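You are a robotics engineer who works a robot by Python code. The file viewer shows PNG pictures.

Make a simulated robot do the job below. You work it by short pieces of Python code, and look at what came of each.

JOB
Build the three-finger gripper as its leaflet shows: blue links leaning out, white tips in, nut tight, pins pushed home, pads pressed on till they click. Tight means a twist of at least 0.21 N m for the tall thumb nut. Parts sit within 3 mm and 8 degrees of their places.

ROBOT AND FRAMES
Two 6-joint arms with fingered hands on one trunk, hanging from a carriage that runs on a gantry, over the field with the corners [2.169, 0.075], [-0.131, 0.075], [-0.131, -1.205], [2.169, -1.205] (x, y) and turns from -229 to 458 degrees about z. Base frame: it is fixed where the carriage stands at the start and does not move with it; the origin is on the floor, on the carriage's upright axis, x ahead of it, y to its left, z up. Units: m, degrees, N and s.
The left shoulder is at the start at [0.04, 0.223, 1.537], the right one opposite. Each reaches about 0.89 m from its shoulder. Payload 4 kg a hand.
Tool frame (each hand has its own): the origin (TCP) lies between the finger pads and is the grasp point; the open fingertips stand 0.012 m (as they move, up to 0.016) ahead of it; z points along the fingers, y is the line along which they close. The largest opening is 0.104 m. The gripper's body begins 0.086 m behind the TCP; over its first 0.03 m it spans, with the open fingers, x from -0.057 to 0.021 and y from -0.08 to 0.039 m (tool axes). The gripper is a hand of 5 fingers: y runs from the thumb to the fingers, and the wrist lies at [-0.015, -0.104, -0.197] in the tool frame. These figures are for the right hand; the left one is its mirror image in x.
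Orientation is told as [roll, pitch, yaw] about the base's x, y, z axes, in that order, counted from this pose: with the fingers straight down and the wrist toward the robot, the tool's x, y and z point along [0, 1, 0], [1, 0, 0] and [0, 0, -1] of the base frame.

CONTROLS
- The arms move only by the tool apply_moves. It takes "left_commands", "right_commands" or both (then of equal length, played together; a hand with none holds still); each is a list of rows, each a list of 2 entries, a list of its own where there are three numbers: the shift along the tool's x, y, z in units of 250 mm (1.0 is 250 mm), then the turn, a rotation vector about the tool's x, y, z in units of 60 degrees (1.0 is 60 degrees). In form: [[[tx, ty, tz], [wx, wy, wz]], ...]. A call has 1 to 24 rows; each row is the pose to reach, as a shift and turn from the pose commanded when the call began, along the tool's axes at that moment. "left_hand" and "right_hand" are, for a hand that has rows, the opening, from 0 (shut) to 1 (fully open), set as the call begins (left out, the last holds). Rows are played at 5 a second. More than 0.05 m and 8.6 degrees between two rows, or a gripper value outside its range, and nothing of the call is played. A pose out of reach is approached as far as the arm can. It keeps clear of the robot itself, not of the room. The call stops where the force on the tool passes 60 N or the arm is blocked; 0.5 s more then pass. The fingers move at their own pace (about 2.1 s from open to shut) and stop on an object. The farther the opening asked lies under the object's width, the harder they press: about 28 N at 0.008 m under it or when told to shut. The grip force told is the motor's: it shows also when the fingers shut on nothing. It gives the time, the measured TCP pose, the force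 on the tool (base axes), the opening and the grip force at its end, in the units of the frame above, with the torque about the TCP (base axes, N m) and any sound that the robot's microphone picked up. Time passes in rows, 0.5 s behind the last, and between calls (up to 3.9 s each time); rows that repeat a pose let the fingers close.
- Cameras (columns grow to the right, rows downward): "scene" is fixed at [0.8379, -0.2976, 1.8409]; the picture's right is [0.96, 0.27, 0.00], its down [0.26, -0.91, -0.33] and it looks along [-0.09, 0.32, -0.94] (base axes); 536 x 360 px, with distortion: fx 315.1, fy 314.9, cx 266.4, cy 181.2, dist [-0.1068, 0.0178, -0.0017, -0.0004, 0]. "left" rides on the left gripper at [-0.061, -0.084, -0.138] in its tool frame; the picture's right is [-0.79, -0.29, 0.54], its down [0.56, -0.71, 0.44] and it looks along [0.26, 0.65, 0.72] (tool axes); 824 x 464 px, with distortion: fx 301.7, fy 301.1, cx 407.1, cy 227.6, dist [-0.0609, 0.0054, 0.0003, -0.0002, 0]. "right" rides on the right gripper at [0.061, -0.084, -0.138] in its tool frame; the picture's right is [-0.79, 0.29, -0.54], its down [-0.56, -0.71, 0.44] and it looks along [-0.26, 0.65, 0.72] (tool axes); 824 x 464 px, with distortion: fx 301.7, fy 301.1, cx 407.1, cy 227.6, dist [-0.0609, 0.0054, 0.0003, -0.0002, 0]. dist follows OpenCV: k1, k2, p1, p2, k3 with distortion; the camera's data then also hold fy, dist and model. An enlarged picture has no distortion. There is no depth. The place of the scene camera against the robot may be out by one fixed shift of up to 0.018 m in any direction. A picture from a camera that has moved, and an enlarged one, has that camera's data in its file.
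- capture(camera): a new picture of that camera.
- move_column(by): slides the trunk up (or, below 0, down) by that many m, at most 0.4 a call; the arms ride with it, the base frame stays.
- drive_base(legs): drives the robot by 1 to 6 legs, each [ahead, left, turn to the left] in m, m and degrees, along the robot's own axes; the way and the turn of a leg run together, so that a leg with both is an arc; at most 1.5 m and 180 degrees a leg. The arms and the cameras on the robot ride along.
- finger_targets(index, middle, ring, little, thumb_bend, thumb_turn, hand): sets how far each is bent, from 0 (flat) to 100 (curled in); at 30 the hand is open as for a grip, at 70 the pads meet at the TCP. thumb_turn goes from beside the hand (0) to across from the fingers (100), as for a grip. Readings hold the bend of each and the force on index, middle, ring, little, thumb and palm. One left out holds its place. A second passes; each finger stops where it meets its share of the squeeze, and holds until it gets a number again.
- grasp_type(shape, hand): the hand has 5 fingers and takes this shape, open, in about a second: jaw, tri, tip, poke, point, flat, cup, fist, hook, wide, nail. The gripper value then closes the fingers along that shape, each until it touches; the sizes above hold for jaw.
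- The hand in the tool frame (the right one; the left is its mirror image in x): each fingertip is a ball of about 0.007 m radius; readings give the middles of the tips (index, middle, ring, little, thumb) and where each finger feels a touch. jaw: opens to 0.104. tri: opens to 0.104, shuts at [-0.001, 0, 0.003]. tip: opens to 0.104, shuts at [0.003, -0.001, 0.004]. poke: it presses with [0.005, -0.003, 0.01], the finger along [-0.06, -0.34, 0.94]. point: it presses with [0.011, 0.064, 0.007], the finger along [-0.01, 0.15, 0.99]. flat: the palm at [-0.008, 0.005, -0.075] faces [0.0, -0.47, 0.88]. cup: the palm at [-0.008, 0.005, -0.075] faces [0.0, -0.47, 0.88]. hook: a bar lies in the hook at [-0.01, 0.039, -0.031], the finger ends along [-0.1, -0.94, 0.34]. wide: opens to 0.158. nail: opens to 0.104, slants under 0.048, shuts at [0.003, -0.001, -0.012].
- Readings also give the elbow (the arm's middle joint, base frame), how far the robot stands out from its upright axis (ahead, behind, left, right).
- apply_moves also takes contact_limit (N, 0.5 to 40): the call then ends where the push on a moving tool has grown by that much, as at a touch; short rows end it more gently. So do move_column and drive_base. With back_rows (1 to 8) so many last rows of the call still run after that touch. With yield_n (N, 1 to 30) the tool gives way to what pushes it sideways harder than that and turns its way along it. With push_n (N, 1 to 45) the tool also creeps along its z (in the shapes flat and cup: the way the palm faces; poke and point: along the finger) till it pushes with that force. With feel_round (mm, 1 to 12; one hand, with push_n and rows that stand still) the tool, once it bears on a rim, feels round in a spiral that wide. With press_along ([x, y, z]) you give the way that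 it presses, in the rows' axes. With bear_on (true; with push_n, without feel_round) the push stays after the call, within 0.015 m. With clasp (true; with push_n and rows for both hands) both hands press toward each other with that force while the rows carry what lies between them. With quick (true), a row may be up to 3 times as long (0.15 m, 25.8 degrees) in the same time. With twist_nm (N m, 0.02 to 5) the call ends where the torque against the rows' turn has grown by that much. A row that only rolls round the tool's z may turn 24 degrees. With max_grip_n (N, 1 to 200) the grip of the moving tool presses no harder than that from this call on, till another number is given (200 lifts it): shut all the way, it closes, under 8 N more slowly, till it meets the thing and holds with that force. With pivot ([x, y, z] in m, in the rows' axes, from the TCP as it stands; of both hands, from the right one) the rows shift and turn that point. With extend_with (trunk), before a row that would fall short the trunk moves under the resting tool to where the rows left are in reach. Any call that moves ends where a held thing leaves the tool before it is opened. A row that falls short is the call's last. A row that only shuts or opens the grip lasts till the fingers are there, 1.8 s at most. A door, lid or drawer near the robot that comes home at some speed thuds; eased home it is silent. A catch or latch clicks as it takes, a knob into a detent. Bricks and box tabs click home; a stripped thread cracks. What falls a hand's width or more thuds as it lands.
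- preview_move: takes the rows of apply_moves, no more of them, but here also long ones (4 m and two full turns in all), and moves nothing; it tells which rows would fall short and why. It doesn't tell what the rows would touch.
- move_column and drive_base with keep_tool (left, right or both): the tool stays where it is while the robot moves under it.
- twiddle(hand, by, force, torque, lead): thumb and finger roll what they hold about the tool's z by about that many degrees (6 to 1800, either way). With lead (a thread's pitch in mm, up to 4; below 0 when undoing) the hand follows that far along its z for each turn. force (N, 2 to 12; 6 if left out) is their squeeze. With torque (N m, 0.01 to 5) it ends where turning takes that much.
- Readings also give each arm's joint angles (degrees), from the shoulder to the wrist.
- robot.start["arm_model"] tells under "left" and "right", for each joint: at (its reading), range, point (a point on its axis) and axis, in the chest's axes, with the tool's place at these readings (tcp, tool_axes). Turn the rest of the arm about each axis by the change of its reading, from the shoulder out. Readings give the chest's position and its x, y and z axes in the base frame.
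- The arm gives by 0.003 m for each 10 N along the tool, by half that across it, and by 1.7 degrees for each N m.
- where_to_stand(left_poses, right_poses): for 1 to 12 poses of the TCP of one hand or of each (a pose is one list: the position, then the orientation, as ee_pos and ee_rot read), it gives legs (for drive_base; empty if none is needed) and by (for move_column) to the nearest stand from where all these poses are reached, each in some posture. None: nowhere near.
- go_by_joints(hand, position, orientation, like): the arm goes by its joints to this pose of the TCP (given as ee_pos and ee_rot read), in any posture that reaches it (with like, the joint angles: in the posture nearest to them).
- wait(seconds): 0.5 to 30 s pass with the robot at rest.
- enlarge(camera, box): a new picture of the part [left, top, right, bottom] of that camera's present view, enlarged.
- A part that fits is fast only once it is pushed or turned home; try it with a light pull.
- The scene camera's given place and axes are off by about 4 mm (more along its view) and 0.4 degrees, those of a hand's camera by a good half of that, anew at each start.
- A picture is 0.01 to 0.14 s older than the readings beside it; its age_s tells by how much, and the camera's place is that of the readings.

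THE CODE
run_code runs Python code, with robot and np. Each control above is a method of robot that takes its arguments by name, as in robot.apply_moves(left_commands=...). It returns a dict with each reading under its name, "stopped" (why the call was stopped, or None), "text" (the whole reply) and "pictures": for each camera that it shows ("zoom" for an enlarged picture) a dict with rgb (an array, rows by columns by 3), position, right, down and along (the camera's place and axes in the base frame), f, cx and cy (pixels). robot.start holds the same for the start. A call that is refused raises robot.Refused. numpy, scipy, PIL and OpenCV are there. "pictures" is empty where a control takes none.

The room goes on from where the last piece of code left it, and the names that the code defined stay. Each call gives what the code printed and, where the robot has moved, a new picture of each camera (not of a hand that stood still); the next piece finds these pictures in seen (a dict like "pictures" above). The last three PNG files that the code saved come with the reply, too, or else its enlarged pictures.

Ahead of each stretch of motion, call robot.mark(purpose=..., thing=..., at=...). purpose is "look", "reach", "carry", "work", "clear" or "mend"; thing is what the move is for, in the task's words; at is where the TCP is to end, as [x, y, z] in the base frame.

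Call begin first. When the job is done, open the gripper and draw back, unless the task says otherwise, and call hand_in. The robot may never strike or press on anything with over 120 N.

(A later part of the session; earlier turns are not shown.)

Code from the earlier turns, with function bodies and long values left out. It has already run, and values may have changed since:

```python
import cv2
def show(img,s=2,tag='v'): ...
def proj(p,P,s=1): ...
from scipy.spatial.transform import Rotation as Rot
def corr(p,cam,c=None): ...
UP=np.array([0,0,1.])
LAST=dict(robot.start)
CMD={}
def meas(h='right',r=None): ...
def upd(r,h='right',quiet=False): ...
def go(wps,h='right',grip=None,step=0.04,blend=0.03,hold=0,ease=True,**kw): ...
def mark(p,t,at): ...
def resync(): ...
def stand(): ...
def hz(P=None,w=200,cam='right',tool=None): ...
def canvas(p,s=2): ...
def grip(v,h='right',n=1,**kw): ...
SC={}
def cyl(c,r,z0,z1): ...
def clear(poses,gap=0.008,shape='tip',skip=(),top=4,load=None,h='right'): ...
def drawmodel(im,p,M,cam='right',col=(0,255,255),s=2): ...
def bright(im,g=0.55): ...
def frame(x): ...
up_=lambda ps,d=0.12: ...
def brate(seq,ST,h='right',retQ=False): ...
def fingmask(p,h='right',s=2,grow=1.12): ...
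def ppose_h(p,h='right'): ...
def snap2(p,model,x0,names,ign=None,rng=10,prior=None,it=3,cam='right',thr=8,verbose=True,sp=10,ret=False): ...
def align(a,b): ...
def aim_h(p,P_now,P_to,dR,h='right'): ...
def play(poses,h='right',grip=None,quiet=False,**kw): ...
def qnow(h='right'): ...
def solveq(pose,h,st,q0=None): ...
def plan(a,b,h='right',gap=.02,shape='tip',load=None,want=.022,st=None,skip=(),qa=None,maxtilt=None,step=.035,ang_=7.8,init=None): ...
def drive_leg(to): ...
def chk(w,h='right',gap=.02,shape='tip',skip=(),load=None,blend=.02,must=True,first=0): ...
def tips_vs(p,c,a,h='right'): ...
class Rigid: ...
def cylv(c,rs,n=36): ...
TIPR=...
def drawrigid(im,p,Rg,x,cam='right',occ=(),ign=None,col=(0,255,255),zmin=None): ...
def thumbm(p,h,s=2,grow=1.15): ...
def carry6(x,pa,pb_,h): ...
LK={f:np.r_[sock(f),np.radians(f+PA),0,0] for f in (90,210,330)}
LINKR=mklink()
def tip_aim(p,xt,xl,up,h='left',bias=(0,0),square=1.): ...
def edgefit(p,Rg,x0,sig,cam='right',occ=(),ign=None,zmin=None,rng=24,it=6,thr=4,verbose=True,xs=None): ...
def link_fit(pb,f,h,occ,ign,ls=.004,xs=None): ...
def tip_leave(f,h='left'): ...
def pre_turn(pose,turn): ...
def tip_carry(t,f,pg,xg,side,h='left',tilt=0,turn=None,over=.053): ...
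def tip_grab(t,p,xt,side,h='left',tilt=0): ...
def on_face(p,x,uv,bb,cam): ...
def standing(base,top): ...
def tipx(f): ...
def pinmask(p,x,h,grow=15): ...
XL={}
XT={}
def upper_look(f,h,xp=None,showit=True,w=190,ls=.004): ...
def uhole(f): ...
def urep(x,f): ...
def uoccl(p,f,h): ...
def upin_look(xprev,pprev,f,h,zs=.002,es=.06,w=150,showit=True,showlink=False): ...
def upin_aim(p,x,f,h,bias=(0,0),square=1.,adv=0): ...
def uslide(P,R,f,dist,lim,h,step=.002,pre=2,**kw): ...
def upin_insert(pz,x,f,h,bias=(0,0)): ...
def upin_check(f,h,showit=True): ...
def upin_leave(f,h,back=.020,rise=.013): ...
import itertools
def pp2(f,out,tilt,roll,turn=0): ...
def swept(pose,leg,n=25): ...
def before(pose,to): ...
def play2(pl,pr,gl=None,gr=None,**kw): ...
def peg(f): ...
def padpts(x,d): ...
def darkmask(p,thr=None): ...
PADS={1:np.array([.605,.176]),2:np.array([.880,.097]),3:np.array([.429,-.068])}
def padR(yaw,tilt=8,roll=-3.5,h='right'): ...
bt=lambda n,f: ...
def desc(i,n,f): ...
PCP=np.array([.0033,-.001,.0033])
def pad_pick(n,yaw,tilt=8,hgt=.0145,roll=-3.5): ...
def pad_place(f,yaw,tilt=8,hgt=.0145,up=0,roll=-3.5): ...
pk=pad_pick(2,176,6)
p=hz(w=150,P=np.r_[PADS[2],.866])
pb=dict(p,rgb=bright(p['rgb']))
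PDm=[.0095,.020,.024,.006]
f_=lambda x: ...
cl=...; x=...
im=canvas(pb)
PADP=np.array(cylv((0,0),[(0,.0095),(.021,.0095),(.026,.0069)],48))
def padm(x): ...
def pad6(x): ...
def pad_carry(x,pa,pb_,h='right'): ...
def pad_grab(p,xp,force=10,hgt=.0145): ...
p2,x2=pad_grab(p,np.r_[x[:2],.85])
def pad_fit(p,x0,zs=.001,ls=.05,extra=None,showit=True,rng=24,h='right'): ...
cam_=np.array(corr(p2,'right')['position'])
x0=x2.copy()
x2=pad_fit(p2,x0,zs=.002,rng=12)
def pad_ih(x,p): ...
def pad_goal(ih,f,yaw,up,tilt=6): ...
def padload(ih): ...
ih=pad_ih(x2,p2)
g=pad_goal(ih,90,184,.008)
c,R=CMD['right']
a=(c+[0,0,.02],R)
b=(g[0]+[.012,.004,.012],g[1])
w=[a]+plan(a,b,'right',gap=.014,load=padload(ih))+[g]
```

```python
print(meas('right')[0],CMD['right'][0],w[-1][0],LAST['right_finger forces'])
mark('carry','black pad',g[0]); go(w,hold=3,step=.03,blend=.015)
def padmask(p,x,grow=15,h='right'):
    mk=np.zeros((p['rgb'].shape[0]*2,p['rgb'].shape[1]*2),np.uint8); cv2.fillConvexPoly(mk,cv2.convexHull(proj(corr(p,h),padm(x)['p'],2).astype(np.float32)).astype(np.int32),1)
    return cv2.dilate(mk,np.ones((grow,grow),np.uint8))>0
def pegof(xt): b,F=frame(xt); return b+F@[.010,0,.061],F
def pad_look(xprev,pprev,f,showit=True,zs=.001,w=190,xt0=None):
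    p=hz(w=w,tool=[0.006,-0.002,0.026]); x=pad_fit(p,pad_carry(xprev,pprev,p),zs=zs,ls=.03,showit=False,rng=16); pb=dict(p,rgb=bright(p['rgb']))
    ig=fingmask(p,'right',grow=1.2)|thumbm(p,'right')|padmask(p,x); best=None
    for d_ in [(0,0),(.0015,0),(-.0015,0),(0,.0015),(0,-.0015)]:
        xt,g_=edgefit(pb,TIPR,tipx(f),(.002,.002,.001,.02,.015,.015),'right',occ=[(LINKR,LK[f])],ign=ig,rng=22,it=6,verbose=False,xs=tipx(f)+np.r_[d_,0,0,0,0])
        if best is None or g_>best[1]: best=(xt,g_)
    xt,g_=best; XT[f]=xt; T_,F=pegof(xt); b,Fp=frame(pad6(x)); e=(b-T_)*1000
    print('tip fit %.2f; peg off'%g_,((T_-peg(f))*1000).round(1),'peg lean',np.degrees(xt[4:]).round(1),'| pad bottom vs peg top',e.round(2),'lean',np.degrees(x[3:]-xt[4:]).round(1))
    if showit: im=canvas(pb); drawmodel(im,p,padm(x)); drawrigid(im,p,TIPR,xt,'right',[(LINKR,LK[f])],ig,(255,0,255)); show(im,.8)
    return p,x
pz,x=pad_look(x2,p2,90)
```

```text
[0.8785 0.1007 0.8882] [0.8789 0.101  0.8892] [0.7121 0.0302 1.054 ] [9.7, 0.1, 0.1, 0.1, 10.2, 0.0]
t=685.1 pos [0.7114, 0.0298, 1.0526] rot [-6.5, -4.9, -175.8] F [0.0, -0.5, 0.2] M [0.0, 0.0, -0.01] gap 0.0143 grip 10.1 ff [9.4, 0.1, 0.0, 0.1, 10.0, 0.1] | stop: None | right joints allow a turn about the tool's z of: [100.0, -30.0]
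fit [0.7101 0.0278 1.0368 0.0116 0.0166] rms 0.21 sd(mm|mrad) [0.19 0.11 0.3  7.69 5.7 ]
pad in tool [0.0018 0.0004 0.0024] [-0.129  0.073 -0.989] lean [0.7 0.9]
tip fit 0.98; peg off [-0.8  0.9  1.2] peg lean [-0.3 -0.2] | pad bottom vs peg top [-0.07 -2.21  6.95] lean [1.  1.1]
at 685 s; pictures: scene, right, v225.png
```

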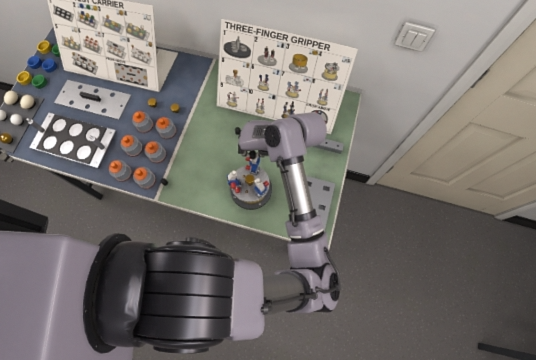

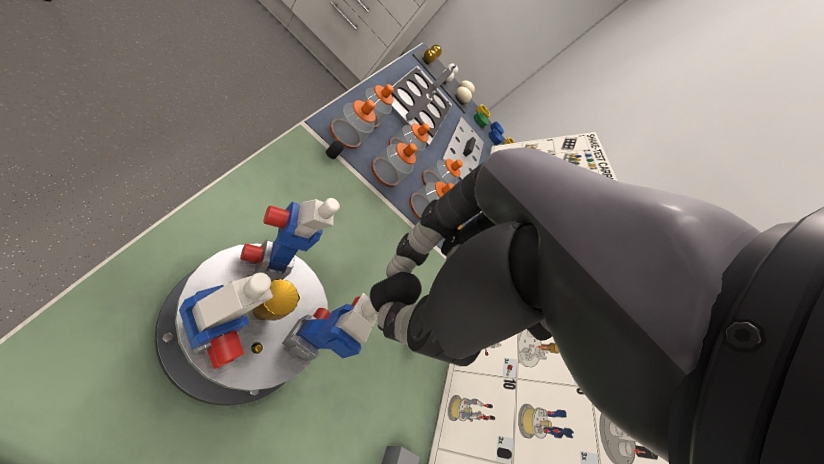

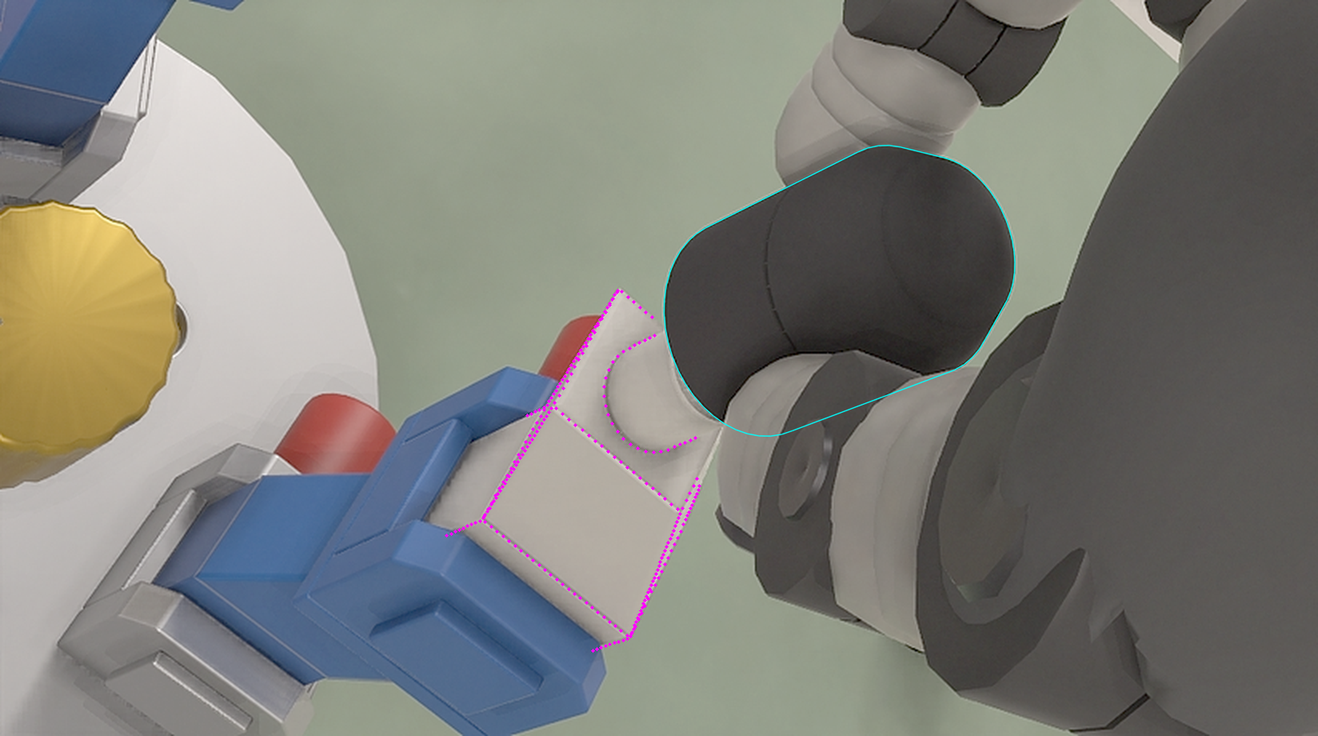

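```python
def pad_aim(p,x,f,up,square=.7,gain=1.):
    T_,F=pegof(XT[f]); b,Fp=frame(pad6(x)); dR=Rot.from_rotvec(square*Rot.from_matrix(align(Fp[:,2],UP)).as_rotvec()).as_matrix()
    to_=T_+[0,0,up]; to_[:2]=b[:2]+gain*(to_[:2]-b[:2]); return aim_h(p,b,to_,dR)
P,R=pad_aim(pz,x,90,.0025,gain=.85); mark('carry','black pad',P); go([(P,R)],step=.003,hold=3)
pz,x=pad_look(x,pz,90)
```

```text
t=686.4 pos [0.7109, 0.0321, 1.0489] rot [-7.0, -4.5, -175.7] F [0.0, -0.2, -0.9] M [0.0, 0.03, -0.01] gap 0.0143 grip 10.2 ff [9.6, 0.0, 0.0, 0.1, 9.9, 0.1] | stop: None | right joints allow a turn about the tool's z of: [100.0, -30.0]
fit [0.7099 0.0314 1.032  0.008  0.0041] rms 0.15 sd(mm|mrad) [0.18 0.11 0.29 7.31 5.47]
pad in tool [0.0018 0.0004 0.0023] [-0.127  0.071 -0.989] lean [0.5 0.2]
tip fit 0.74; peg off [1.2 2.  1.3] peg lean [-0.4 -0.3] | pad bottom vs peg top [-2.26  0.25  2.02] lean [0.8 0.5]
at 686 s; pictures: scene, right, v226.png
```

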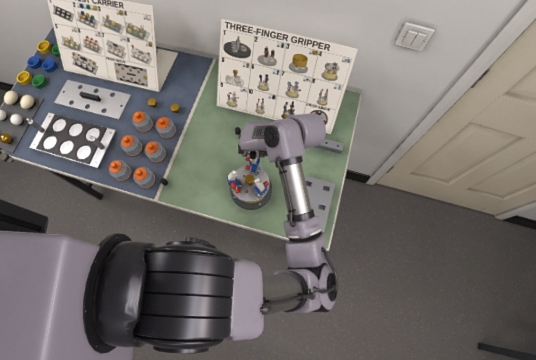

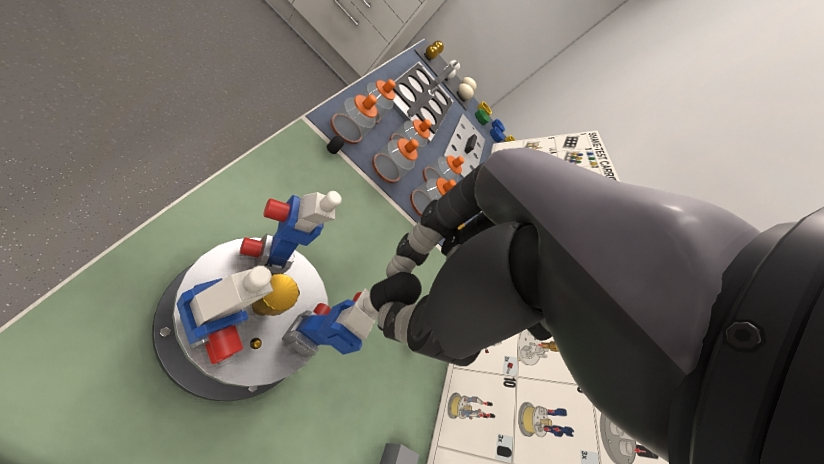

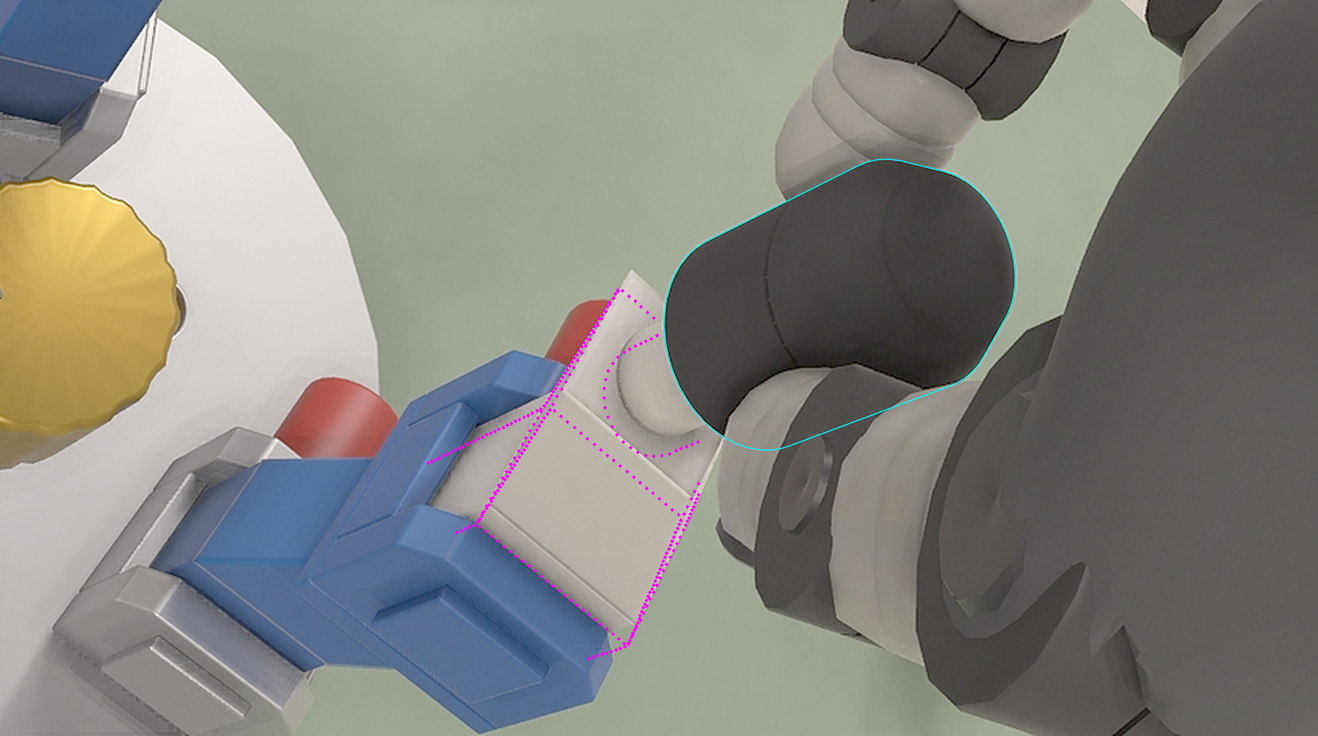

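```python
def pad_look(xprev,pprev,f,showit=True,zs=.001,w=190,ls=.03):
    p=hz(w=w,tool=[0.006,-0.002,0.030]); x=pad_fit(p,pad_carry(xprev,pprev,p),zs=zs,ls=ls,showit=False,rng=16); pb=dict(p,rgb=bright(p['rgb']))
    ig=fingmask(p,'right',grow=1.2)|thumbm(p,'right')|padmask(p,x)
    xl,g1=link_fit(pb,f,'right',[(TIPR,tipx(f))],ig,.006); b,F=frame(xl); xt0=np.r_[b+F@[.008,0,.0522],xl[3]+np.pi,xl[4],xl[5]]; best=None
    for d_ in [(0,0),(.0008,0),(-.0008,0),(0,.0008),(0,-.0008)]:
        xt,g_=edgefit(pb,TIPR,xt0,(.0007,.0007,.0005,.02,.015,.015),'right',occ=[(LINKR,xl)],ign=ig,rng=10,it=5,verbose=False,xs=xt0+np.r_[d_,0,0,0,0])
        if best is None or g_>best[1]: best=(xt,g_)
    xt,g_=best; XT[f]=xt; XL[f]=xl; T_,F=pegof(xt); b,Fp=frame(pad6(x)); e=(b-T_)*1000
    print('link fit %.2f tip fit %.2f; peg off'%(g1,g_),((T_-peg(f))*1000).round(1),'peg lean',np.degrees(xt[4:]).round(1),'| pad bottom vs peg top',e.round(2),'lean',np.degrees(x[3:]-xt[4:]).round(1))
    if showit: im=canvas(pb); drawmodel(im,p,padm(x)); drawrigid(im,p,TIPR,xt,'right',[(LINKR,xl)],ig,(255,0,255)); drawrigid(im,p,LINKR,xl,'right',[(TIPR,xt)],ig,(255,255,0),.955); show(im,.8)
    return p,x
pz,x=pad_look(x,pz,90)
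```

```text
fit [0.71   0.0313 1.0321 0.0101 0.0033] rms 0.14 sd(mm|mrad) [0.18 0.11 0.29 7.23 5.42]
pad in tool [0.0019 0.0003 0.0022] [-0.126  0.069 -0.99 ] lean [0.6 0.2]
link fit 0.78 tip fit 0.98; peg off [-1.   2.2  1.2] peg lean [ 0.3 -0.2] | pad bottom vs peg top [ 0.01 -0.02  2.18] lean [0.3 0.4]
at 686 s; pictures: v227.png
```

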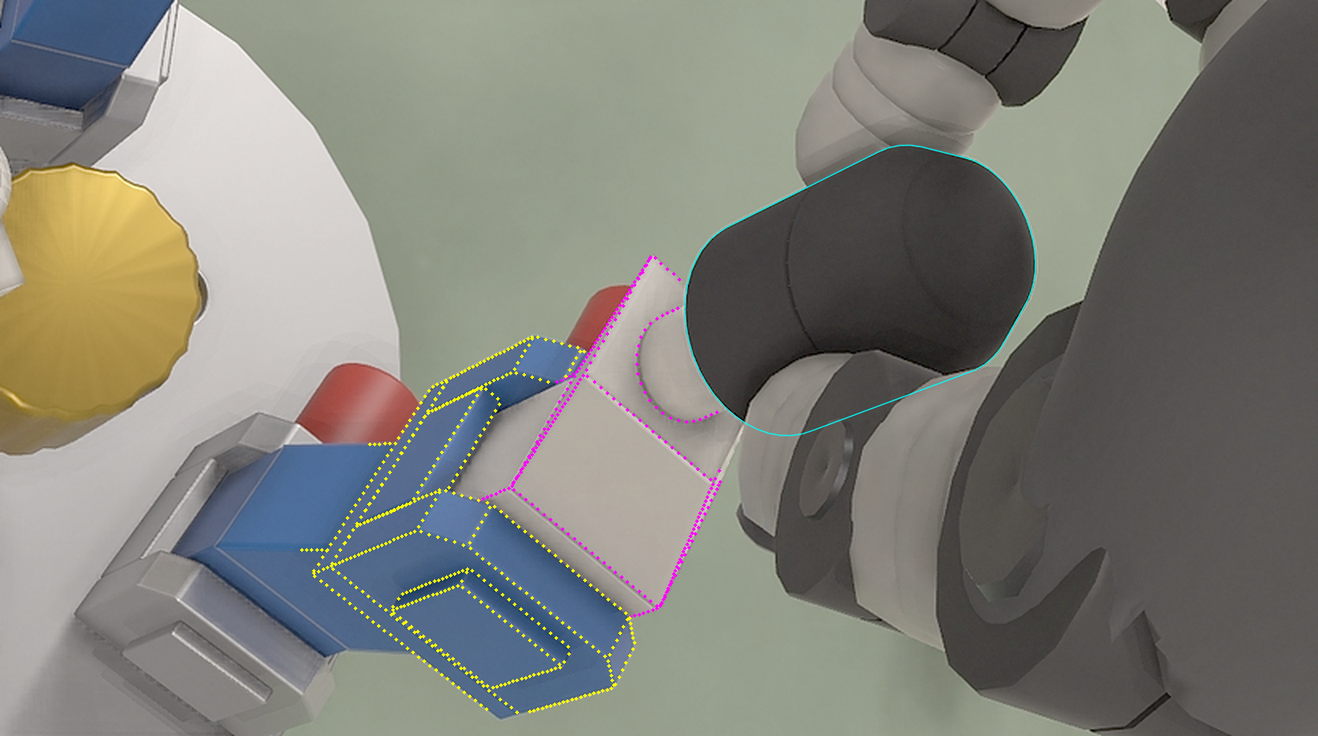

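```python
P,R=CMD['right']; z0=meas()[0][2] if False else meas('right')[0][2]; mark('work','black pad',P-[0,0,.0142])
r=play([(P-[0,0,.002*k],R) for k in range(1,10)],'right',contact_limit=5)
print('went down %.1f'%((z0-meas('right')[0][2])*1000))
pz,x=pad_look(x,pz,90)
```

```text
t=688.9 pos [0.7115, 0.0322, 1.0332] rot [-7.0, -4.5, -175.7] F [0.4, -0.8, 2.2] M [-0.03, -0.01, 0.0] gap 0.0125 grip 10.2 ff [9.6, 0.0, 0.0, 0.0, 9.4, 0.0] | stop: stopped in row 9 (right hand): the force on the tool changed by as much as was asked; the commanded pose now lies on the row's line, as far along as the tool got | right joints allow a turn about the tool's z of: [100.0, -30.0] / heard: snap / stopped in row 9 (right hand): the force on the tool changed by as much as was asked; the commanded pose now lies on the row's line, as far along as the tool got
  ended 1.8 mm from aim
went down 15.7
fit [ 0.71    0.0303  1.018  -0.0085  0.0141] rms 0.27 sd(mm|mrad) [0.19 0.11 0.32 8.58 6.28]
pad in tool [0.0013 0.0007 0.0014] [-0.137  0.086 -0.987] lean [-0.5  0.8]
link fit 0.82 tip fit 0.99; peg off [-1.4  1.4  0.7] peg lean [-0.1  0.2] | pad bottom vs peg top [  0.41  -0.2  -11.36] lean [-0.4  0.6]
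at 689 s; pictures: scene, right, v228.png
```

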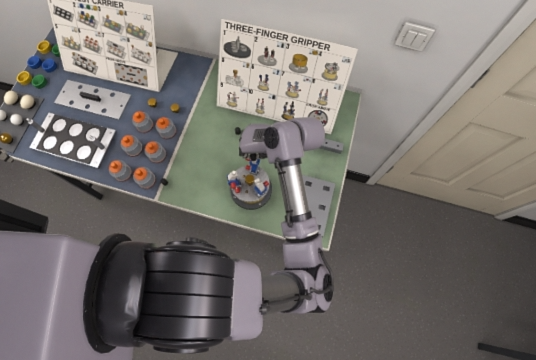

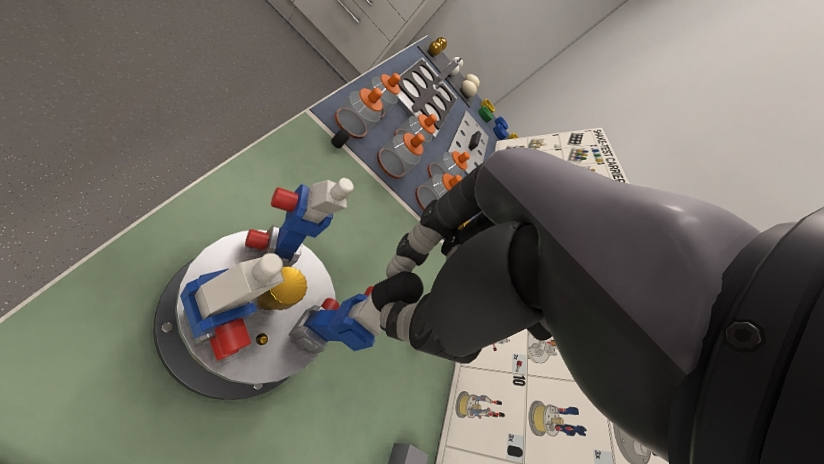

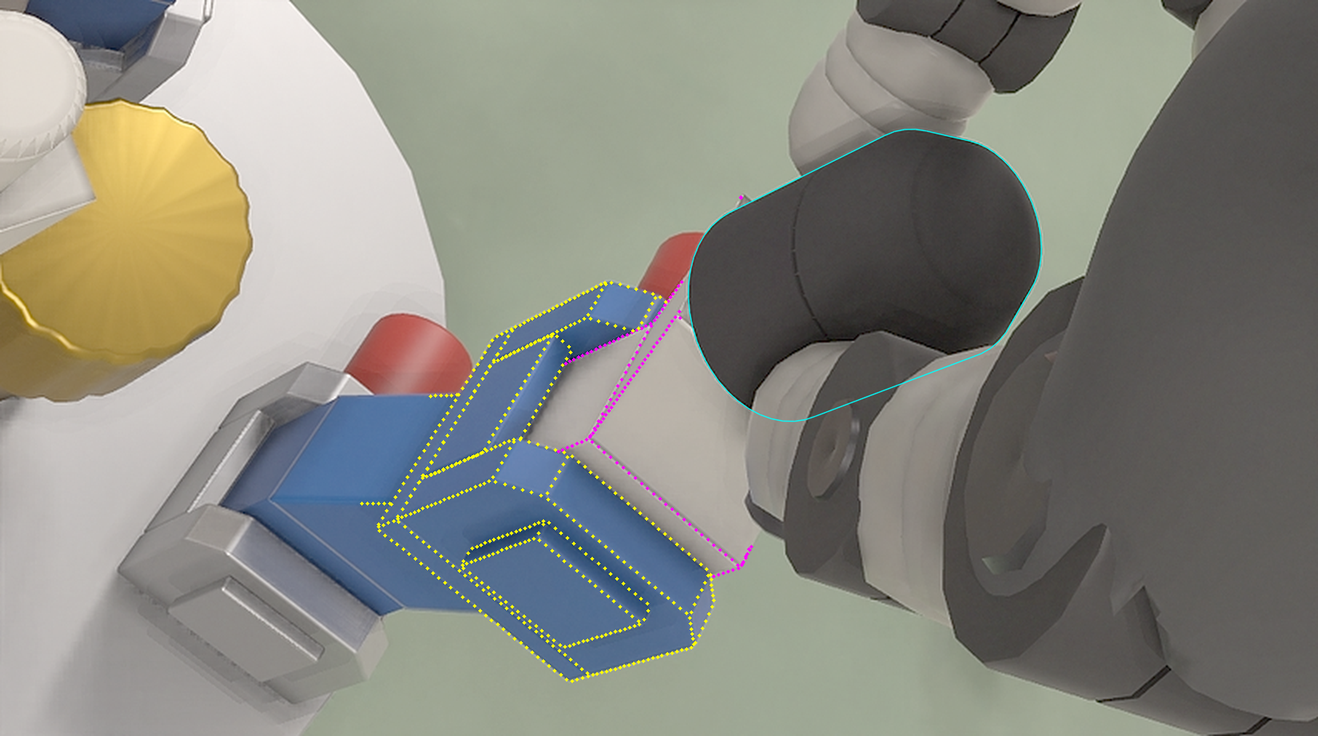

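```python
P,R=CMD['right']; z0=meas('right')[0][2]; mark('work','black pad',P+[0,0,.004])
r=play([(P+[0,0,.0008*k],R) for k in range(1,6)]+[(P+[0,0,.004],R)],'right',contact_limit=4.0)
print('went up %.1f'%((meas('right')[0][2]-z0)*1000))
pz,x=pad_look(x,pz,90)
```

```text
t=690.3 pos [0.7107, 0.0313, 1.037] rot [-7.0, -4.5, -175.7] F [0.8, -0.2, -2.8] M [0.02, -0.04, 0.02] gap 0.0132 grip 9.9 ff [9.9, 0.1, 0.1, 0.0, 10.0, 0.1] | stop: None | right joints allow a turn about the tool's z of: [100.0, -30.0]
went up 3.8
fit [ 0.7107  0.0305  1.0216 -0.0033  0.0304] rms 0.23 sd(mm|mrad) [0.18 0.11 0.3  8.09 6.07]
pad in tool [0.0019 0.0003 0.0016] [-0.155  0.079 -0.985] lean [-0.2  1.7]
link fit 0.79 tip fit 0.48; peg off [0.1 0.9 1.7] peg lean [0.2 0.5] | pad bottom vs peg top [-0.35  0.38 -8.79] lean [-0.4  1.2]
at 690 s; pictures: scene, right, v229.png
```

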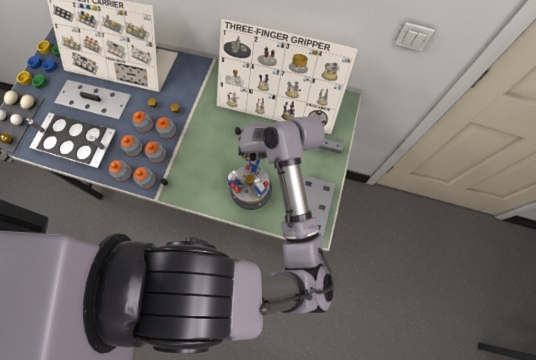

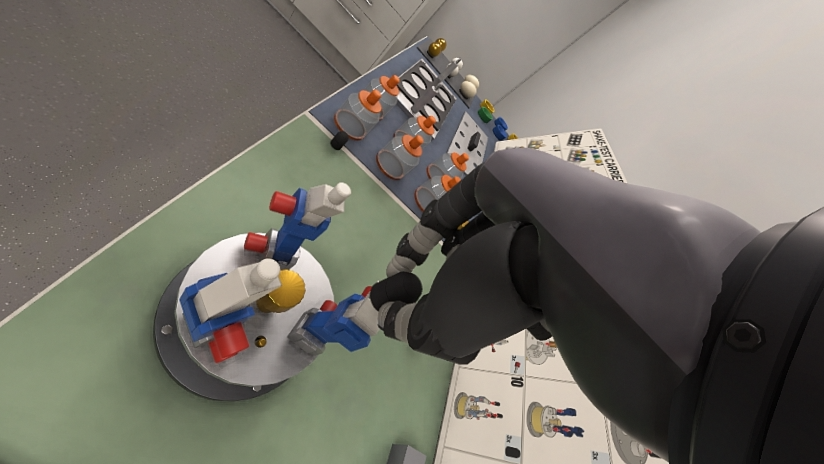

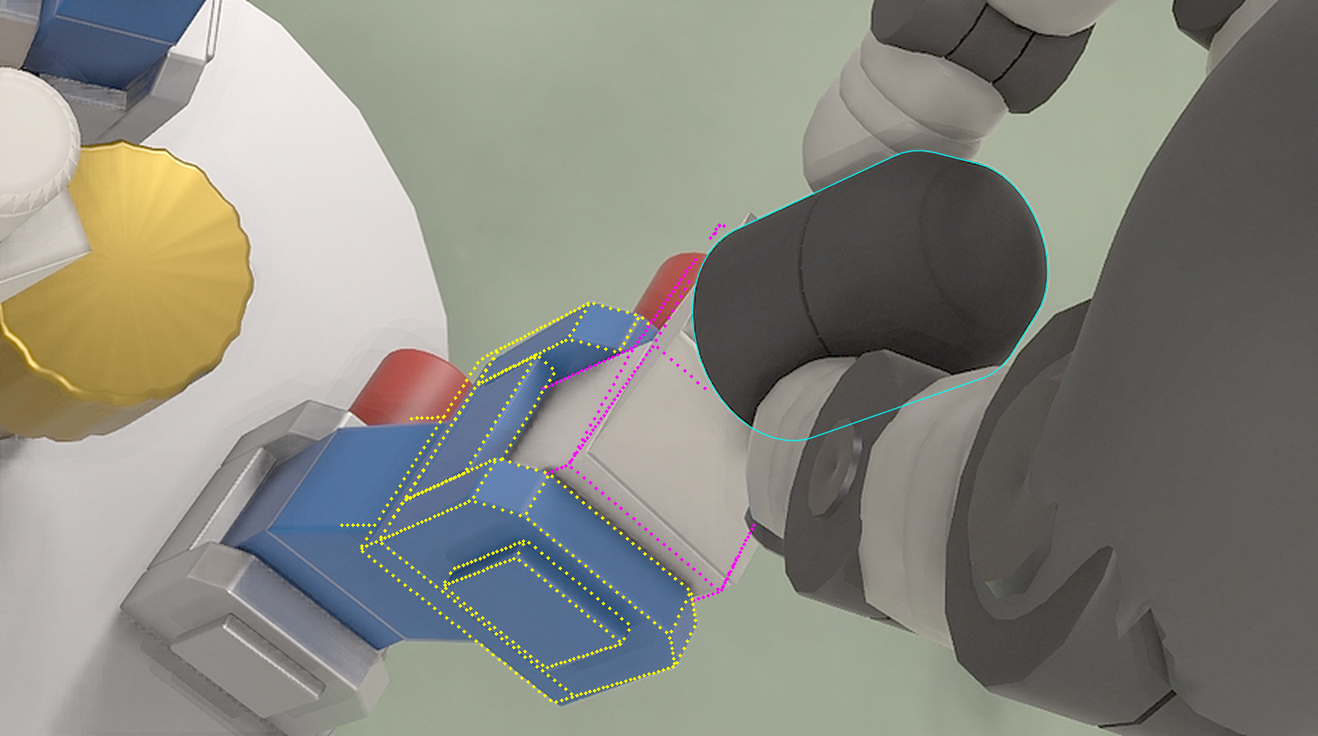

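```python
SC['P90']=[cyl(peg(90),.0095,1.0167,1.043)]
ST=np.array([s for s in itertools.product(np.arange(.05,.26,.025),np.arange(-.525,-.37,.025),np.arange(82,103,4),(1.4733,))]); print(len(ST))
y3=(85,95,105); y1=(45,60,75,90); yp=(0,10,20,30,40)
for t in (-6,0,6):
    m3=np.array([brate([up_(pad_pick(3,y,t),.08),pad_pick(3,y,t)],ST) for y in y3]); m1=np.array([brate([up_(pad_pick(1,y,t),.08),pad_pick(1,y,t)],ST) for y in y1])
    mp={f:np.array([brate([pad_place(f,y,t,up=.04),pad_place(f,y,t)],ST) for y in yp]) for f in (330,210)}
    tot=np.min([m3.max(0),m1.max(0),mp[330].max(0),mp[210].max(0)],axis=0)
    for i in np.argsort(-tot)[:3]: print(t,ST[i].round(3),'pad3',m3[:,i].round(),'pad1',m1[:,i].round(),'330',mp[330][:,i].round(),'210',mp[210][:,i].round())
for y in y3: print(y,clear([up_(pad_pick(3,y,3),.05),pad_pick(3,y,3)],.027,skip=('pad3','table'),top=2))
for y in (10,20,30): print(y,clear([pad_place(330,y,3,up=.03),pad_place(330,y,3)],.027,skip=('t330','k330'),top=2))
```

```text
378
-6 [ 0.125 -0.375 86.     1.473] pad3 [13. 17. 21.] pad1 [18. 20. 22. 17.] 330 [ 25.  17.   2. -99. -99.] 210 [ 15.  23.  26.  14. -99.]
-6 [ 0.1   -0.375 86.     1.473] pad3 [17. 21. 25.] pad1 [ 19.  18.  19. -99.] 330 [ 21.  13. -99. -99. -99.] 210 [ 18.  27.  18. -99. -99.]
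-6 [ 0.15  -0.4   90.     1.473] pad3 [10. 14. 18.] pad1 [18. 20. 21. 20.] 330 [ 23.  13. -99. -99. -99.] 210 [ 13.  20.  24.  12. -99.]
0 [ 0.125 -0.4   90.     1.473] pad3 [11. 15. 19.] pad1 [16. 18. 18. 20.] 330 [ 19.  18.   6. -99. -99.] 210 [ 10.  17.  26.  16. -99.]
0 [ 0.1   -0.375 86.     1.473] pad3 [13. 17. 22.] pad1 [15. 17. 18. 17.] 330 [ 22.  21.  13. -99. -99.] 210 [13. 20. 28. 19. -1.]
0 [ 0.15  -0.425 94.     1.473] pad3 [10. 13. 17.] pad1 [15. 18. 17. 21.] 330 [ 17.  14. -99. -99. -99.] 210 [  8.  15.  23.  15. -99.]
6 [ 0.1   -0.375 90.     1.473] pad3 [12. 16. 21.] pad1 [19. 19. 17. 19.] 330 [ 18.  13. -99. -99. -99.] 210 [  8.  16.  21.   4. -99.]
6 [ 0.075 -0.375 90.     1.473] pad3 [17. 19. 19.] pad1 [14. 17. 15. 19.] 330 [ 18.   9. -99. -99. -99.] 210 [ 12.  20.  13. -99. -99.]
6 [ 0.1   -0.375 86.     1.473] pad3 [ 9. 13. 18.] pad1 [11. 17. 16. 19.] 330 [ 17.  24.  22.  13. -99.] 210 [ 9. 15. 22. 28. 19.]
85 domes:20(index@1), k210:156(curled@0)
95 domes:16(index@1), k210:158(curled@0)
105 domes:12(index@1), k210:162(curled@0)
10 t210:31(thumb@1), U330:38(index@1)
20 t210:35(thumb@1), U330:38(index@1)
30 U330:38(index@1), t210:39(thumb@1)
at 690 s; pictures: none, as the robot has not moved
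```

```python
to=(0.125,-0.40,90); leg=drive_leg(to); pk=pad_pick(1,60,0)
tgt=(pk[0]+[.02,-.07,.225],pk[1]); pre=before(tgt,to); print(leg,pre[0],solveq(pre,'right',stand()),qnow('right'))
c,R=CMD['right']; a=(c+[0,0,.036],R)
w=[a]+plan(a,pre,'right',gap=.026,want=.03)
chk(w,gap=.026,first=1,must=False)
sr=swept(pre,leg); print(clear(sr,.026),sr[-1][0]); sl=swept(CMD['left'],leg); print(clear(sl,.02,h='left'),sl[-1][0])
print(brate([tgt,up_(pk,.08),pk],[(*to,1.4733)]))
```

```text
[0.0759440007637082, 0.42315585088151814, -14.200000000000003] [0.9172 0.1901 1.0929] [  4.5042  36.3167 103.6848  12.8851 -73.2516  38.6589] [ -3.   29.3 117.7  66.1 -86.1 -62.7]
plan: clear 36 mm, length 0.27, min|j5| 68, z 1.073..1.102
ik ok min|j5| 68 maxstep 8 end [  4  36 104  13 -73  39] | 16 rows; P90:8(index@0), t90:22(thumb@0), t210:51(index@0), k90:56(thumb@0) ; every row is in reach
P90:71(thumb@18), t90:83(thumb@18), k90:102(thumb@19), U90:106(thumb@20) [0.6283 0.105  1.0929]
nbr:210(index@8), table:248(index@9), domes:258(thumb@0), pad3:410(thumb@0) [-0.2768 -0.0502  1.1104]
[17.8166]
at 690 s; pictures: scene
```

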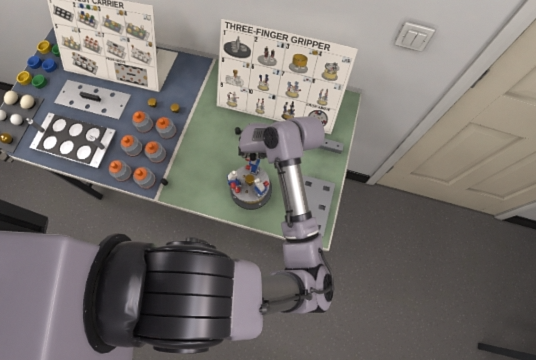

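```python
c,R=CMD['right']; mark('work','black pad',c-[0,0,.0038]); go([(c-[0,0,.0038],R)],step=.002)
mark('clear','black pad',pre[0]); grip(.27)
r=go(w,step=.035,blend=.015); off=np.linalg.norm(meas('right')[0]-pre[0]); print(off)
if not r['stopped'] and off<.01:
    mark('reach','black pad',tgt[0]); upd(robot.drive_base(legs=[drive_leg(to)]),'right'); resync(); print(stand())
    def pad_table(n,w=110,showit=True):
        p=hz(w=w,P=np.r_[PADS[n],.863]); x=pad_fit(p,np.r_[PADS[n],.85,0,0],zs=.0005,ls=.002,rng=34,showit=showit); return p,x
    p,x=pad_table(1)
```

```text
t=691.2 pos [0.7116, 0.0317, 1.0337] rot [-7.0, -4.5, -175.7] F [0.1, -1.4, 0.2] M [0.0, 0.0, 0.01] gap 0.0131 grip 10.1 ff [9.4, 0.0, 0.0, 0.0, 9.5, 0.1] | stop: None | right joints allow a turn about the tool's z of: [100.0, -30.0]
t=692.7 pos [0.7116, 0.0316, 1.0337] rot [-7.0, -4.5, -175.7] F [-0.3, 0.0, -0.7] M [-0.01, -0.03, 0.0] gap 0.0271 grip 0.1 ff [0.1, 0.1, 0.0, 0.0, 0.0, 0.1] | stop: None | right joints allow a turn about the tool's z of: [100.0, -30.0]
t=696.4 pos [0.9147, 0.1888, 1.0923] rot [-0.2, -3.5, 74.4] F [0.3, -0.4, 0.0] M [-0.01, -0.01, 0.03] gap 0.0272 grip 0.1 ff [0.0, 0.0, 0.0, 0.0, 0.0, 0.0] | stop: None | right joints allow a turn about the tool's z of: [90.0, -130.0]
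0.002845214620966288
t=699.2 pos [0.6295, 0.1063, 1.0949] rot [-0.2, -3.3, 59.9] F [0.2, 0.6, -0.3] M [-0.01, 0.01, -0.01] gap 0.0272 grip 0.2 ff [0.0, 0.0, 0.0, 0.1, 0.1, 0.0] | stop: None | 
(0.1268, -0.3987, 90.0, 1.4742)
fit [ 0.6063  0.1771  0.8496 -0.0002 -0.0006] rms 0.31 sd(mm|mrad) [0.06 0.09 0.27 0.93 1.  ]
pad in tool [0.0579 0.0358 0.2329] [-0.004  0.058 -0.998] lean [-0. -0.]
at 699 s; pictures: scene, right, left, v230.png
```

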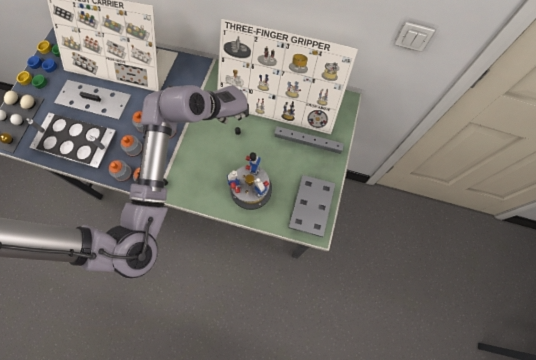

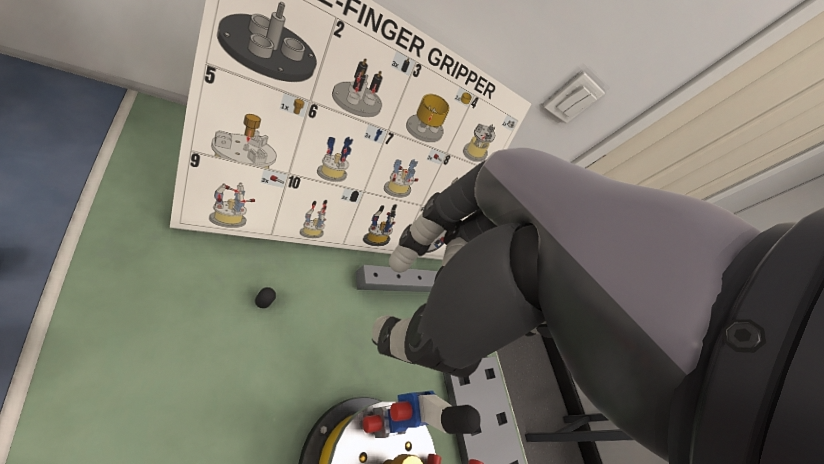

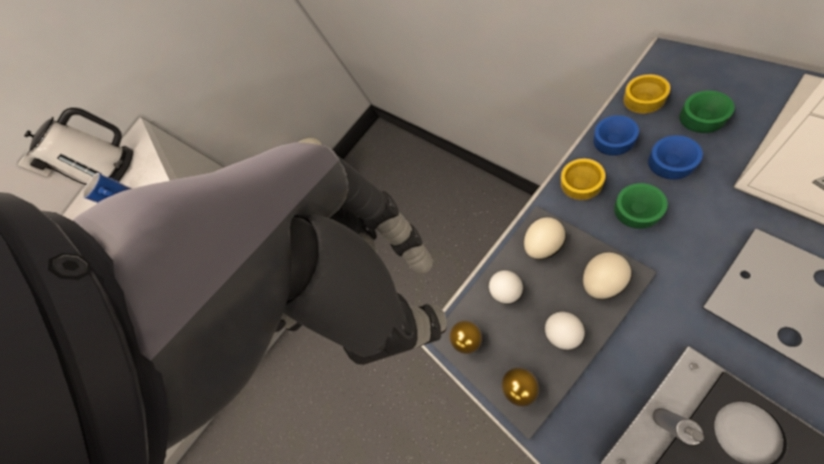

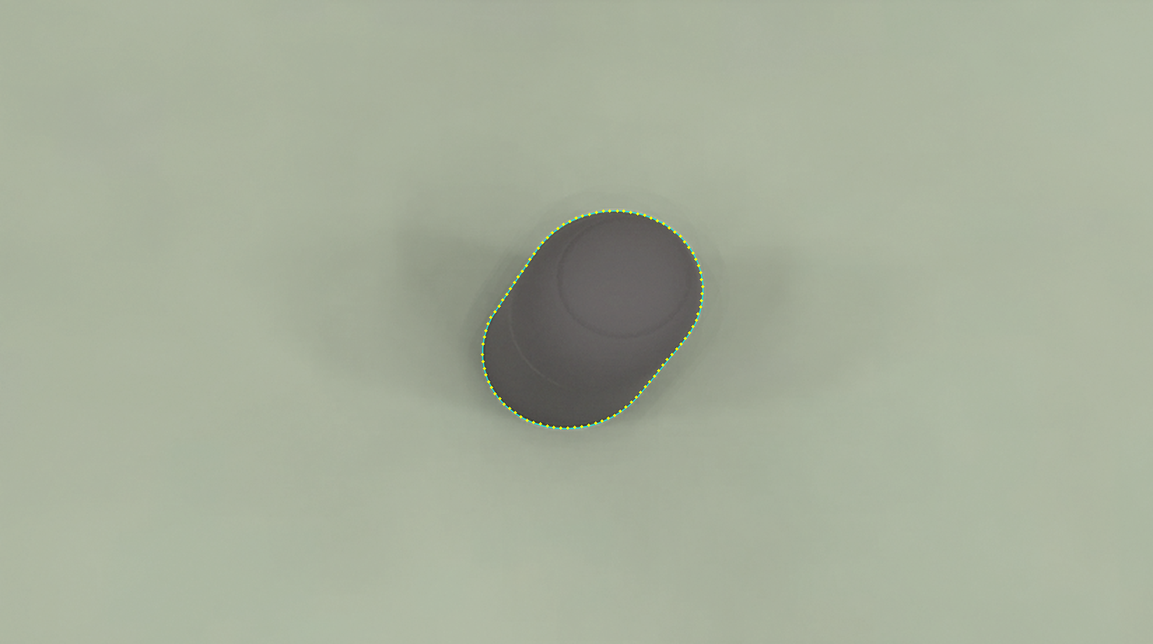

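```python
PCP=np.array([.0025,-.0002,.003])
def pad_grab(p,xp,force=10,hgt=.0145):
    m=ppose_h(p); P,R=aim_h(p,m[0]+m[1]@PCP,xp[:3]+[0,0,hgt],np.eye(3)); mark('reach','black pad',P)
    r=go([(P,R)],step=.008,hold=1); grip(0.,n=5,max_grip_n=force); print(LAST['right_touch'],LAST['right_fingertips'])
    c,R=CMD['right']; mark('carry','black pad',c+[0,0,.02]); go([(c+[0,0,.02],R)],step=.01,hold=1)
    p2=hz(w=150,tool=[0.008,-0.002,0.008]); m=ppose_h(p2); x0=np.r_[m[0]+m[1]@[.0018,.0003,.0026]-[0,0,hgt],0,0]
    return p2,pad_fit(p2,x0,zs=.0015,rng=26)
PADS[1]=x[:2].copy(); pk=pad_pick(1,60,0); w=[up_(pk,.08),up_(pk,.022)]; chk(w,gap=.027)
mark('reach','black pad',w[-1][0]); go(w,hold=1)
p,x=pad_table(1,150,showit=False); tips_vs(p,x[:3],60+90)
if np.linalg.norm(x[:2]-PADS[1])<.004:
    p2,x2=pad_grab(p,x)
```

```text
ik ok min|j5| 36 maxstep 10 end [ 22  16  50  -6 -36  33] | 7 rows; pad1:8(thumb@7), table:27(thumb@7), leaflet:61(index@7), U90:81(palm@7) ; every row is in reach
t=701.2 pos [0.6089, 0.175, 0.89] rot [-0.1, -3.8, 60.0] F [-0.2, 0.2, 0.6] M [-0.02, -0.05, -0.01] gap 0.0271 grip 0.0 ff [0.0, 0.1, 0.0, 0.1, 0.0, 0.0] | stop: None | right joints allow a turn about the tool's z of: [50.0, -50.0]
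fit [0.6064 0.1766 0.8503 0.0002 0.0003] rms 0.25 sd(mm|mrad) [0.1  0.06 0.17 0.98 0.96]
pad in tool [ 0.0034 -0.0025  0.0248] [-0.003  0.064 -0.998] lean [0. 0.]
index/thumb along,left,up (mm) [[4.2, -21.0, 36.2], [-2.7, 20.5, 35.1]]
t=702.4 pos [0.6078, 0.1764, 0.8684] rot [-0.1, -3.8, 60.0] F [-0.1, -0.1, 0.3] M [0.04, -0.03, 0.02] gap 0.0271 grip 0.1 ff [0.0, 0.0, 0.0, 0.0, 0.1, 0.0] | stop: None | right joints allow a turn about the tool's z of: [40.0, -40.0]
t=704.3 pos [0.6078, 0.1764, 0.8685] rot [-0.1, -3.8, 60.0] F [-0.1, -0.9, 0.4] M [0.02, 0.04, 0.0] gap 0.0124 grip 10.0 ff [10.0, 0.1, 0.1, 0.0, 10.0, 0.1] | stop: None | right joints allow a turn about the tool's z of: [40.0, -40.0]
[[0.0048, 0.0073, 0.003], None, None, None, [0.0002, -0.0116, 0.0025]] [[0.0061, 0.0107, 0.0043], [-0.01, -0.0048, -0.057], [-0.0273, -0.0067, -0.0643], [-0.0417, -0.0081, -0.0692], [-0.0007, -0.0156, 0.0032]]
t=705.4 pos [0.6073, 0.1757, 0.8881] rot [-0.1, -3.8, 60.0] F [0.3, -0.5, -0.3] M [0.03, 0.01, 0.0] gap 0.0124 grip 9.6 ff [10.0, 0.0, 0.1, 0.0, 10.1, 0.0] | stop: None | right joints allow a turn about the tool's z of: [50.0, -50.0]
fit [ 0.606   0.1773  0.8714 -0.0133 -0.0759] rms 0.34 sd(mm|mrad) [0.18 0.12 0.35 6.58 3.88]
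pad in tool [ 0.0016 -0.0012  0.0029] [-0.027 -0.007 -1.   ] lean [-0.8 -4.4]
at 705 s; pictures: scene, right, v231.png
```

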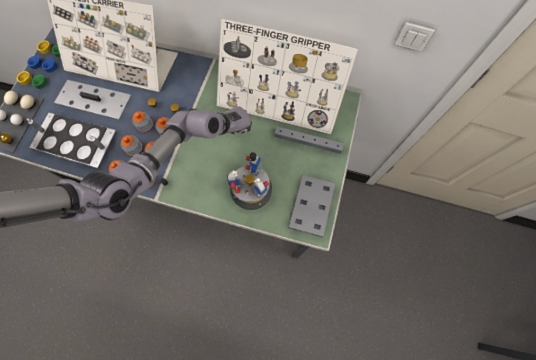

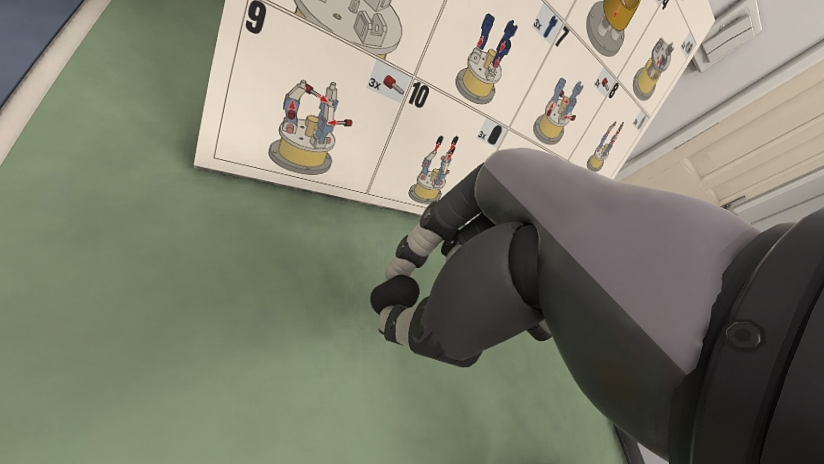

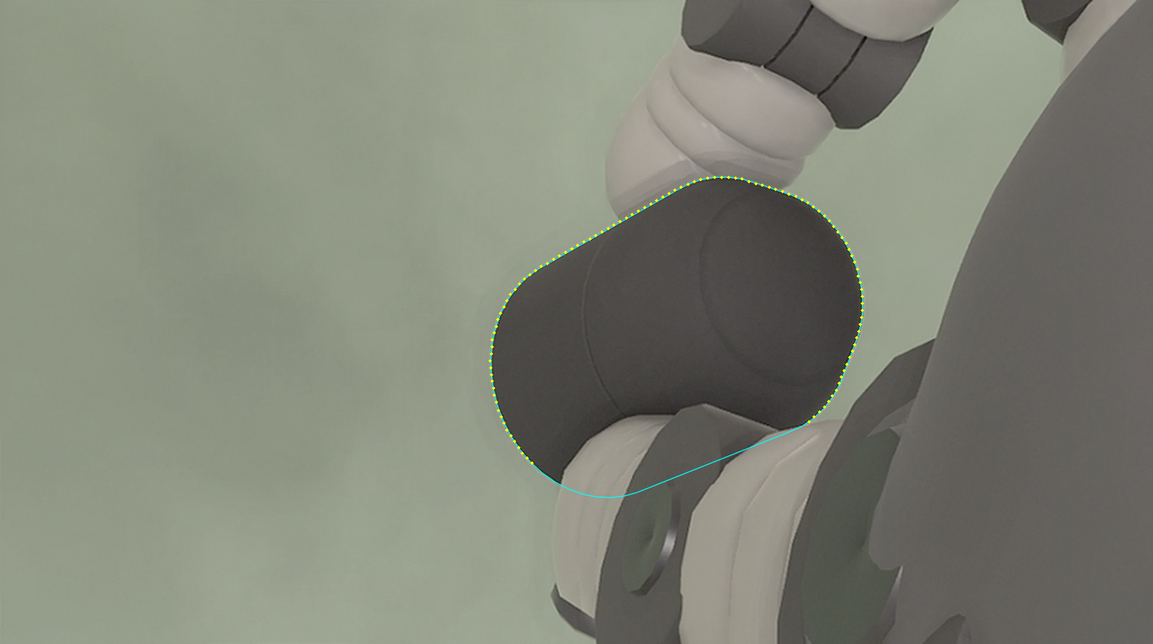

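```python
del SC['pad1']; ih=pad_ih(x2,p2)
for y in (-5,0,5,10,15,20): g=pad_goal(ih,330,y,.008,0); print(y,brate([up_(g,.02),up_(g,-.022)],[stand()]),clear([up_(g,.02),up_(g,-.02)],.027,skip=('t330','k330'),top=2))
g=pad_goal(ih,330,8,.008,0); c,R=CMD['right']; a=(c+[0,-.003,.03],R); b=(g[0]+[-.008,.004,.02],g[1])
w=[a]+plan(a,b,'right',gap=.014,load=padload(ih),want=.028)+[g]
chk(w,gap=.014,load=padload(ih),first=1,must=False)
```

```text
-5 [14.9985] t210:32(thumb@1), U330:36(index@1)
0 [18.7867] t210:32(thumb@1), U330:36(index@1)
5 [20.1393] t210:33(thumb@1), U330:36(index@1)
10 [16.6459] t210:33(thumb@1), U330:36(index@1)
15 [12.3452] t210:35(thumb@1), U330:36(index@1)
20 [6.4598] t210:36(thumb@1), U330:36(index@1)
plan: clear 28 mm, length 0.34, min|j5| 43, z 0.918..1.091
ik ok min|j5| 40 maxstep 10 end [-12  52 102  14 -88  93] | 12 rows; t330:4(load@11), P90:26(load@7), table:36(load@0), t90:39(thumb@6) ; every row is in reach
at 705 s; pictures: scene
```

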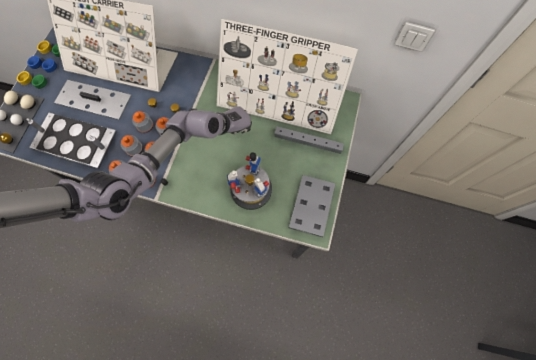

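```python
g=pad_goal(ih,330,5,.008,0); w[-1]=g
mark('carry','black pad',g[0]); go(w,hold=3,step=.03,blend=.015)
pz,x=pad_look(x2,p2,330)
```

```text
t=709.1 pos [0.744, -0.0348, 1.0537] rot [-1.6, 0.5, 5.1] F [0.0, -0.5, -0.5] M [0.04, -0.03, -0.01] gap 0.0127 grip 10.0 ff [9.5, 0.0, 0.0, 0.0, 9.7, 0.0] | stop: None | right joints allow a turn about the tool's z of: [40.0, -20.0]
fit [ 0.7437 -0.0333  1.0377  0.0163  0.0072] rms 0.23 sd(mm|mrad) [0.18 0.09 0.34 6.27 4.57]
pad in tool [ 0.0017 -0.0005  0.0027] [-0.022  0.01  -1.   ] lean [0.9 0.4]
link fit 0.94 tip fit 0.96; peg off [ 0.2 -0.   1.5] peg lean [ 0.  -0.1] | pad bottom vs peg top [ 0.34 -0.98  7.47] lean [0.9 0.5]
at 709 s; pictures: scene, right, v232.png
```

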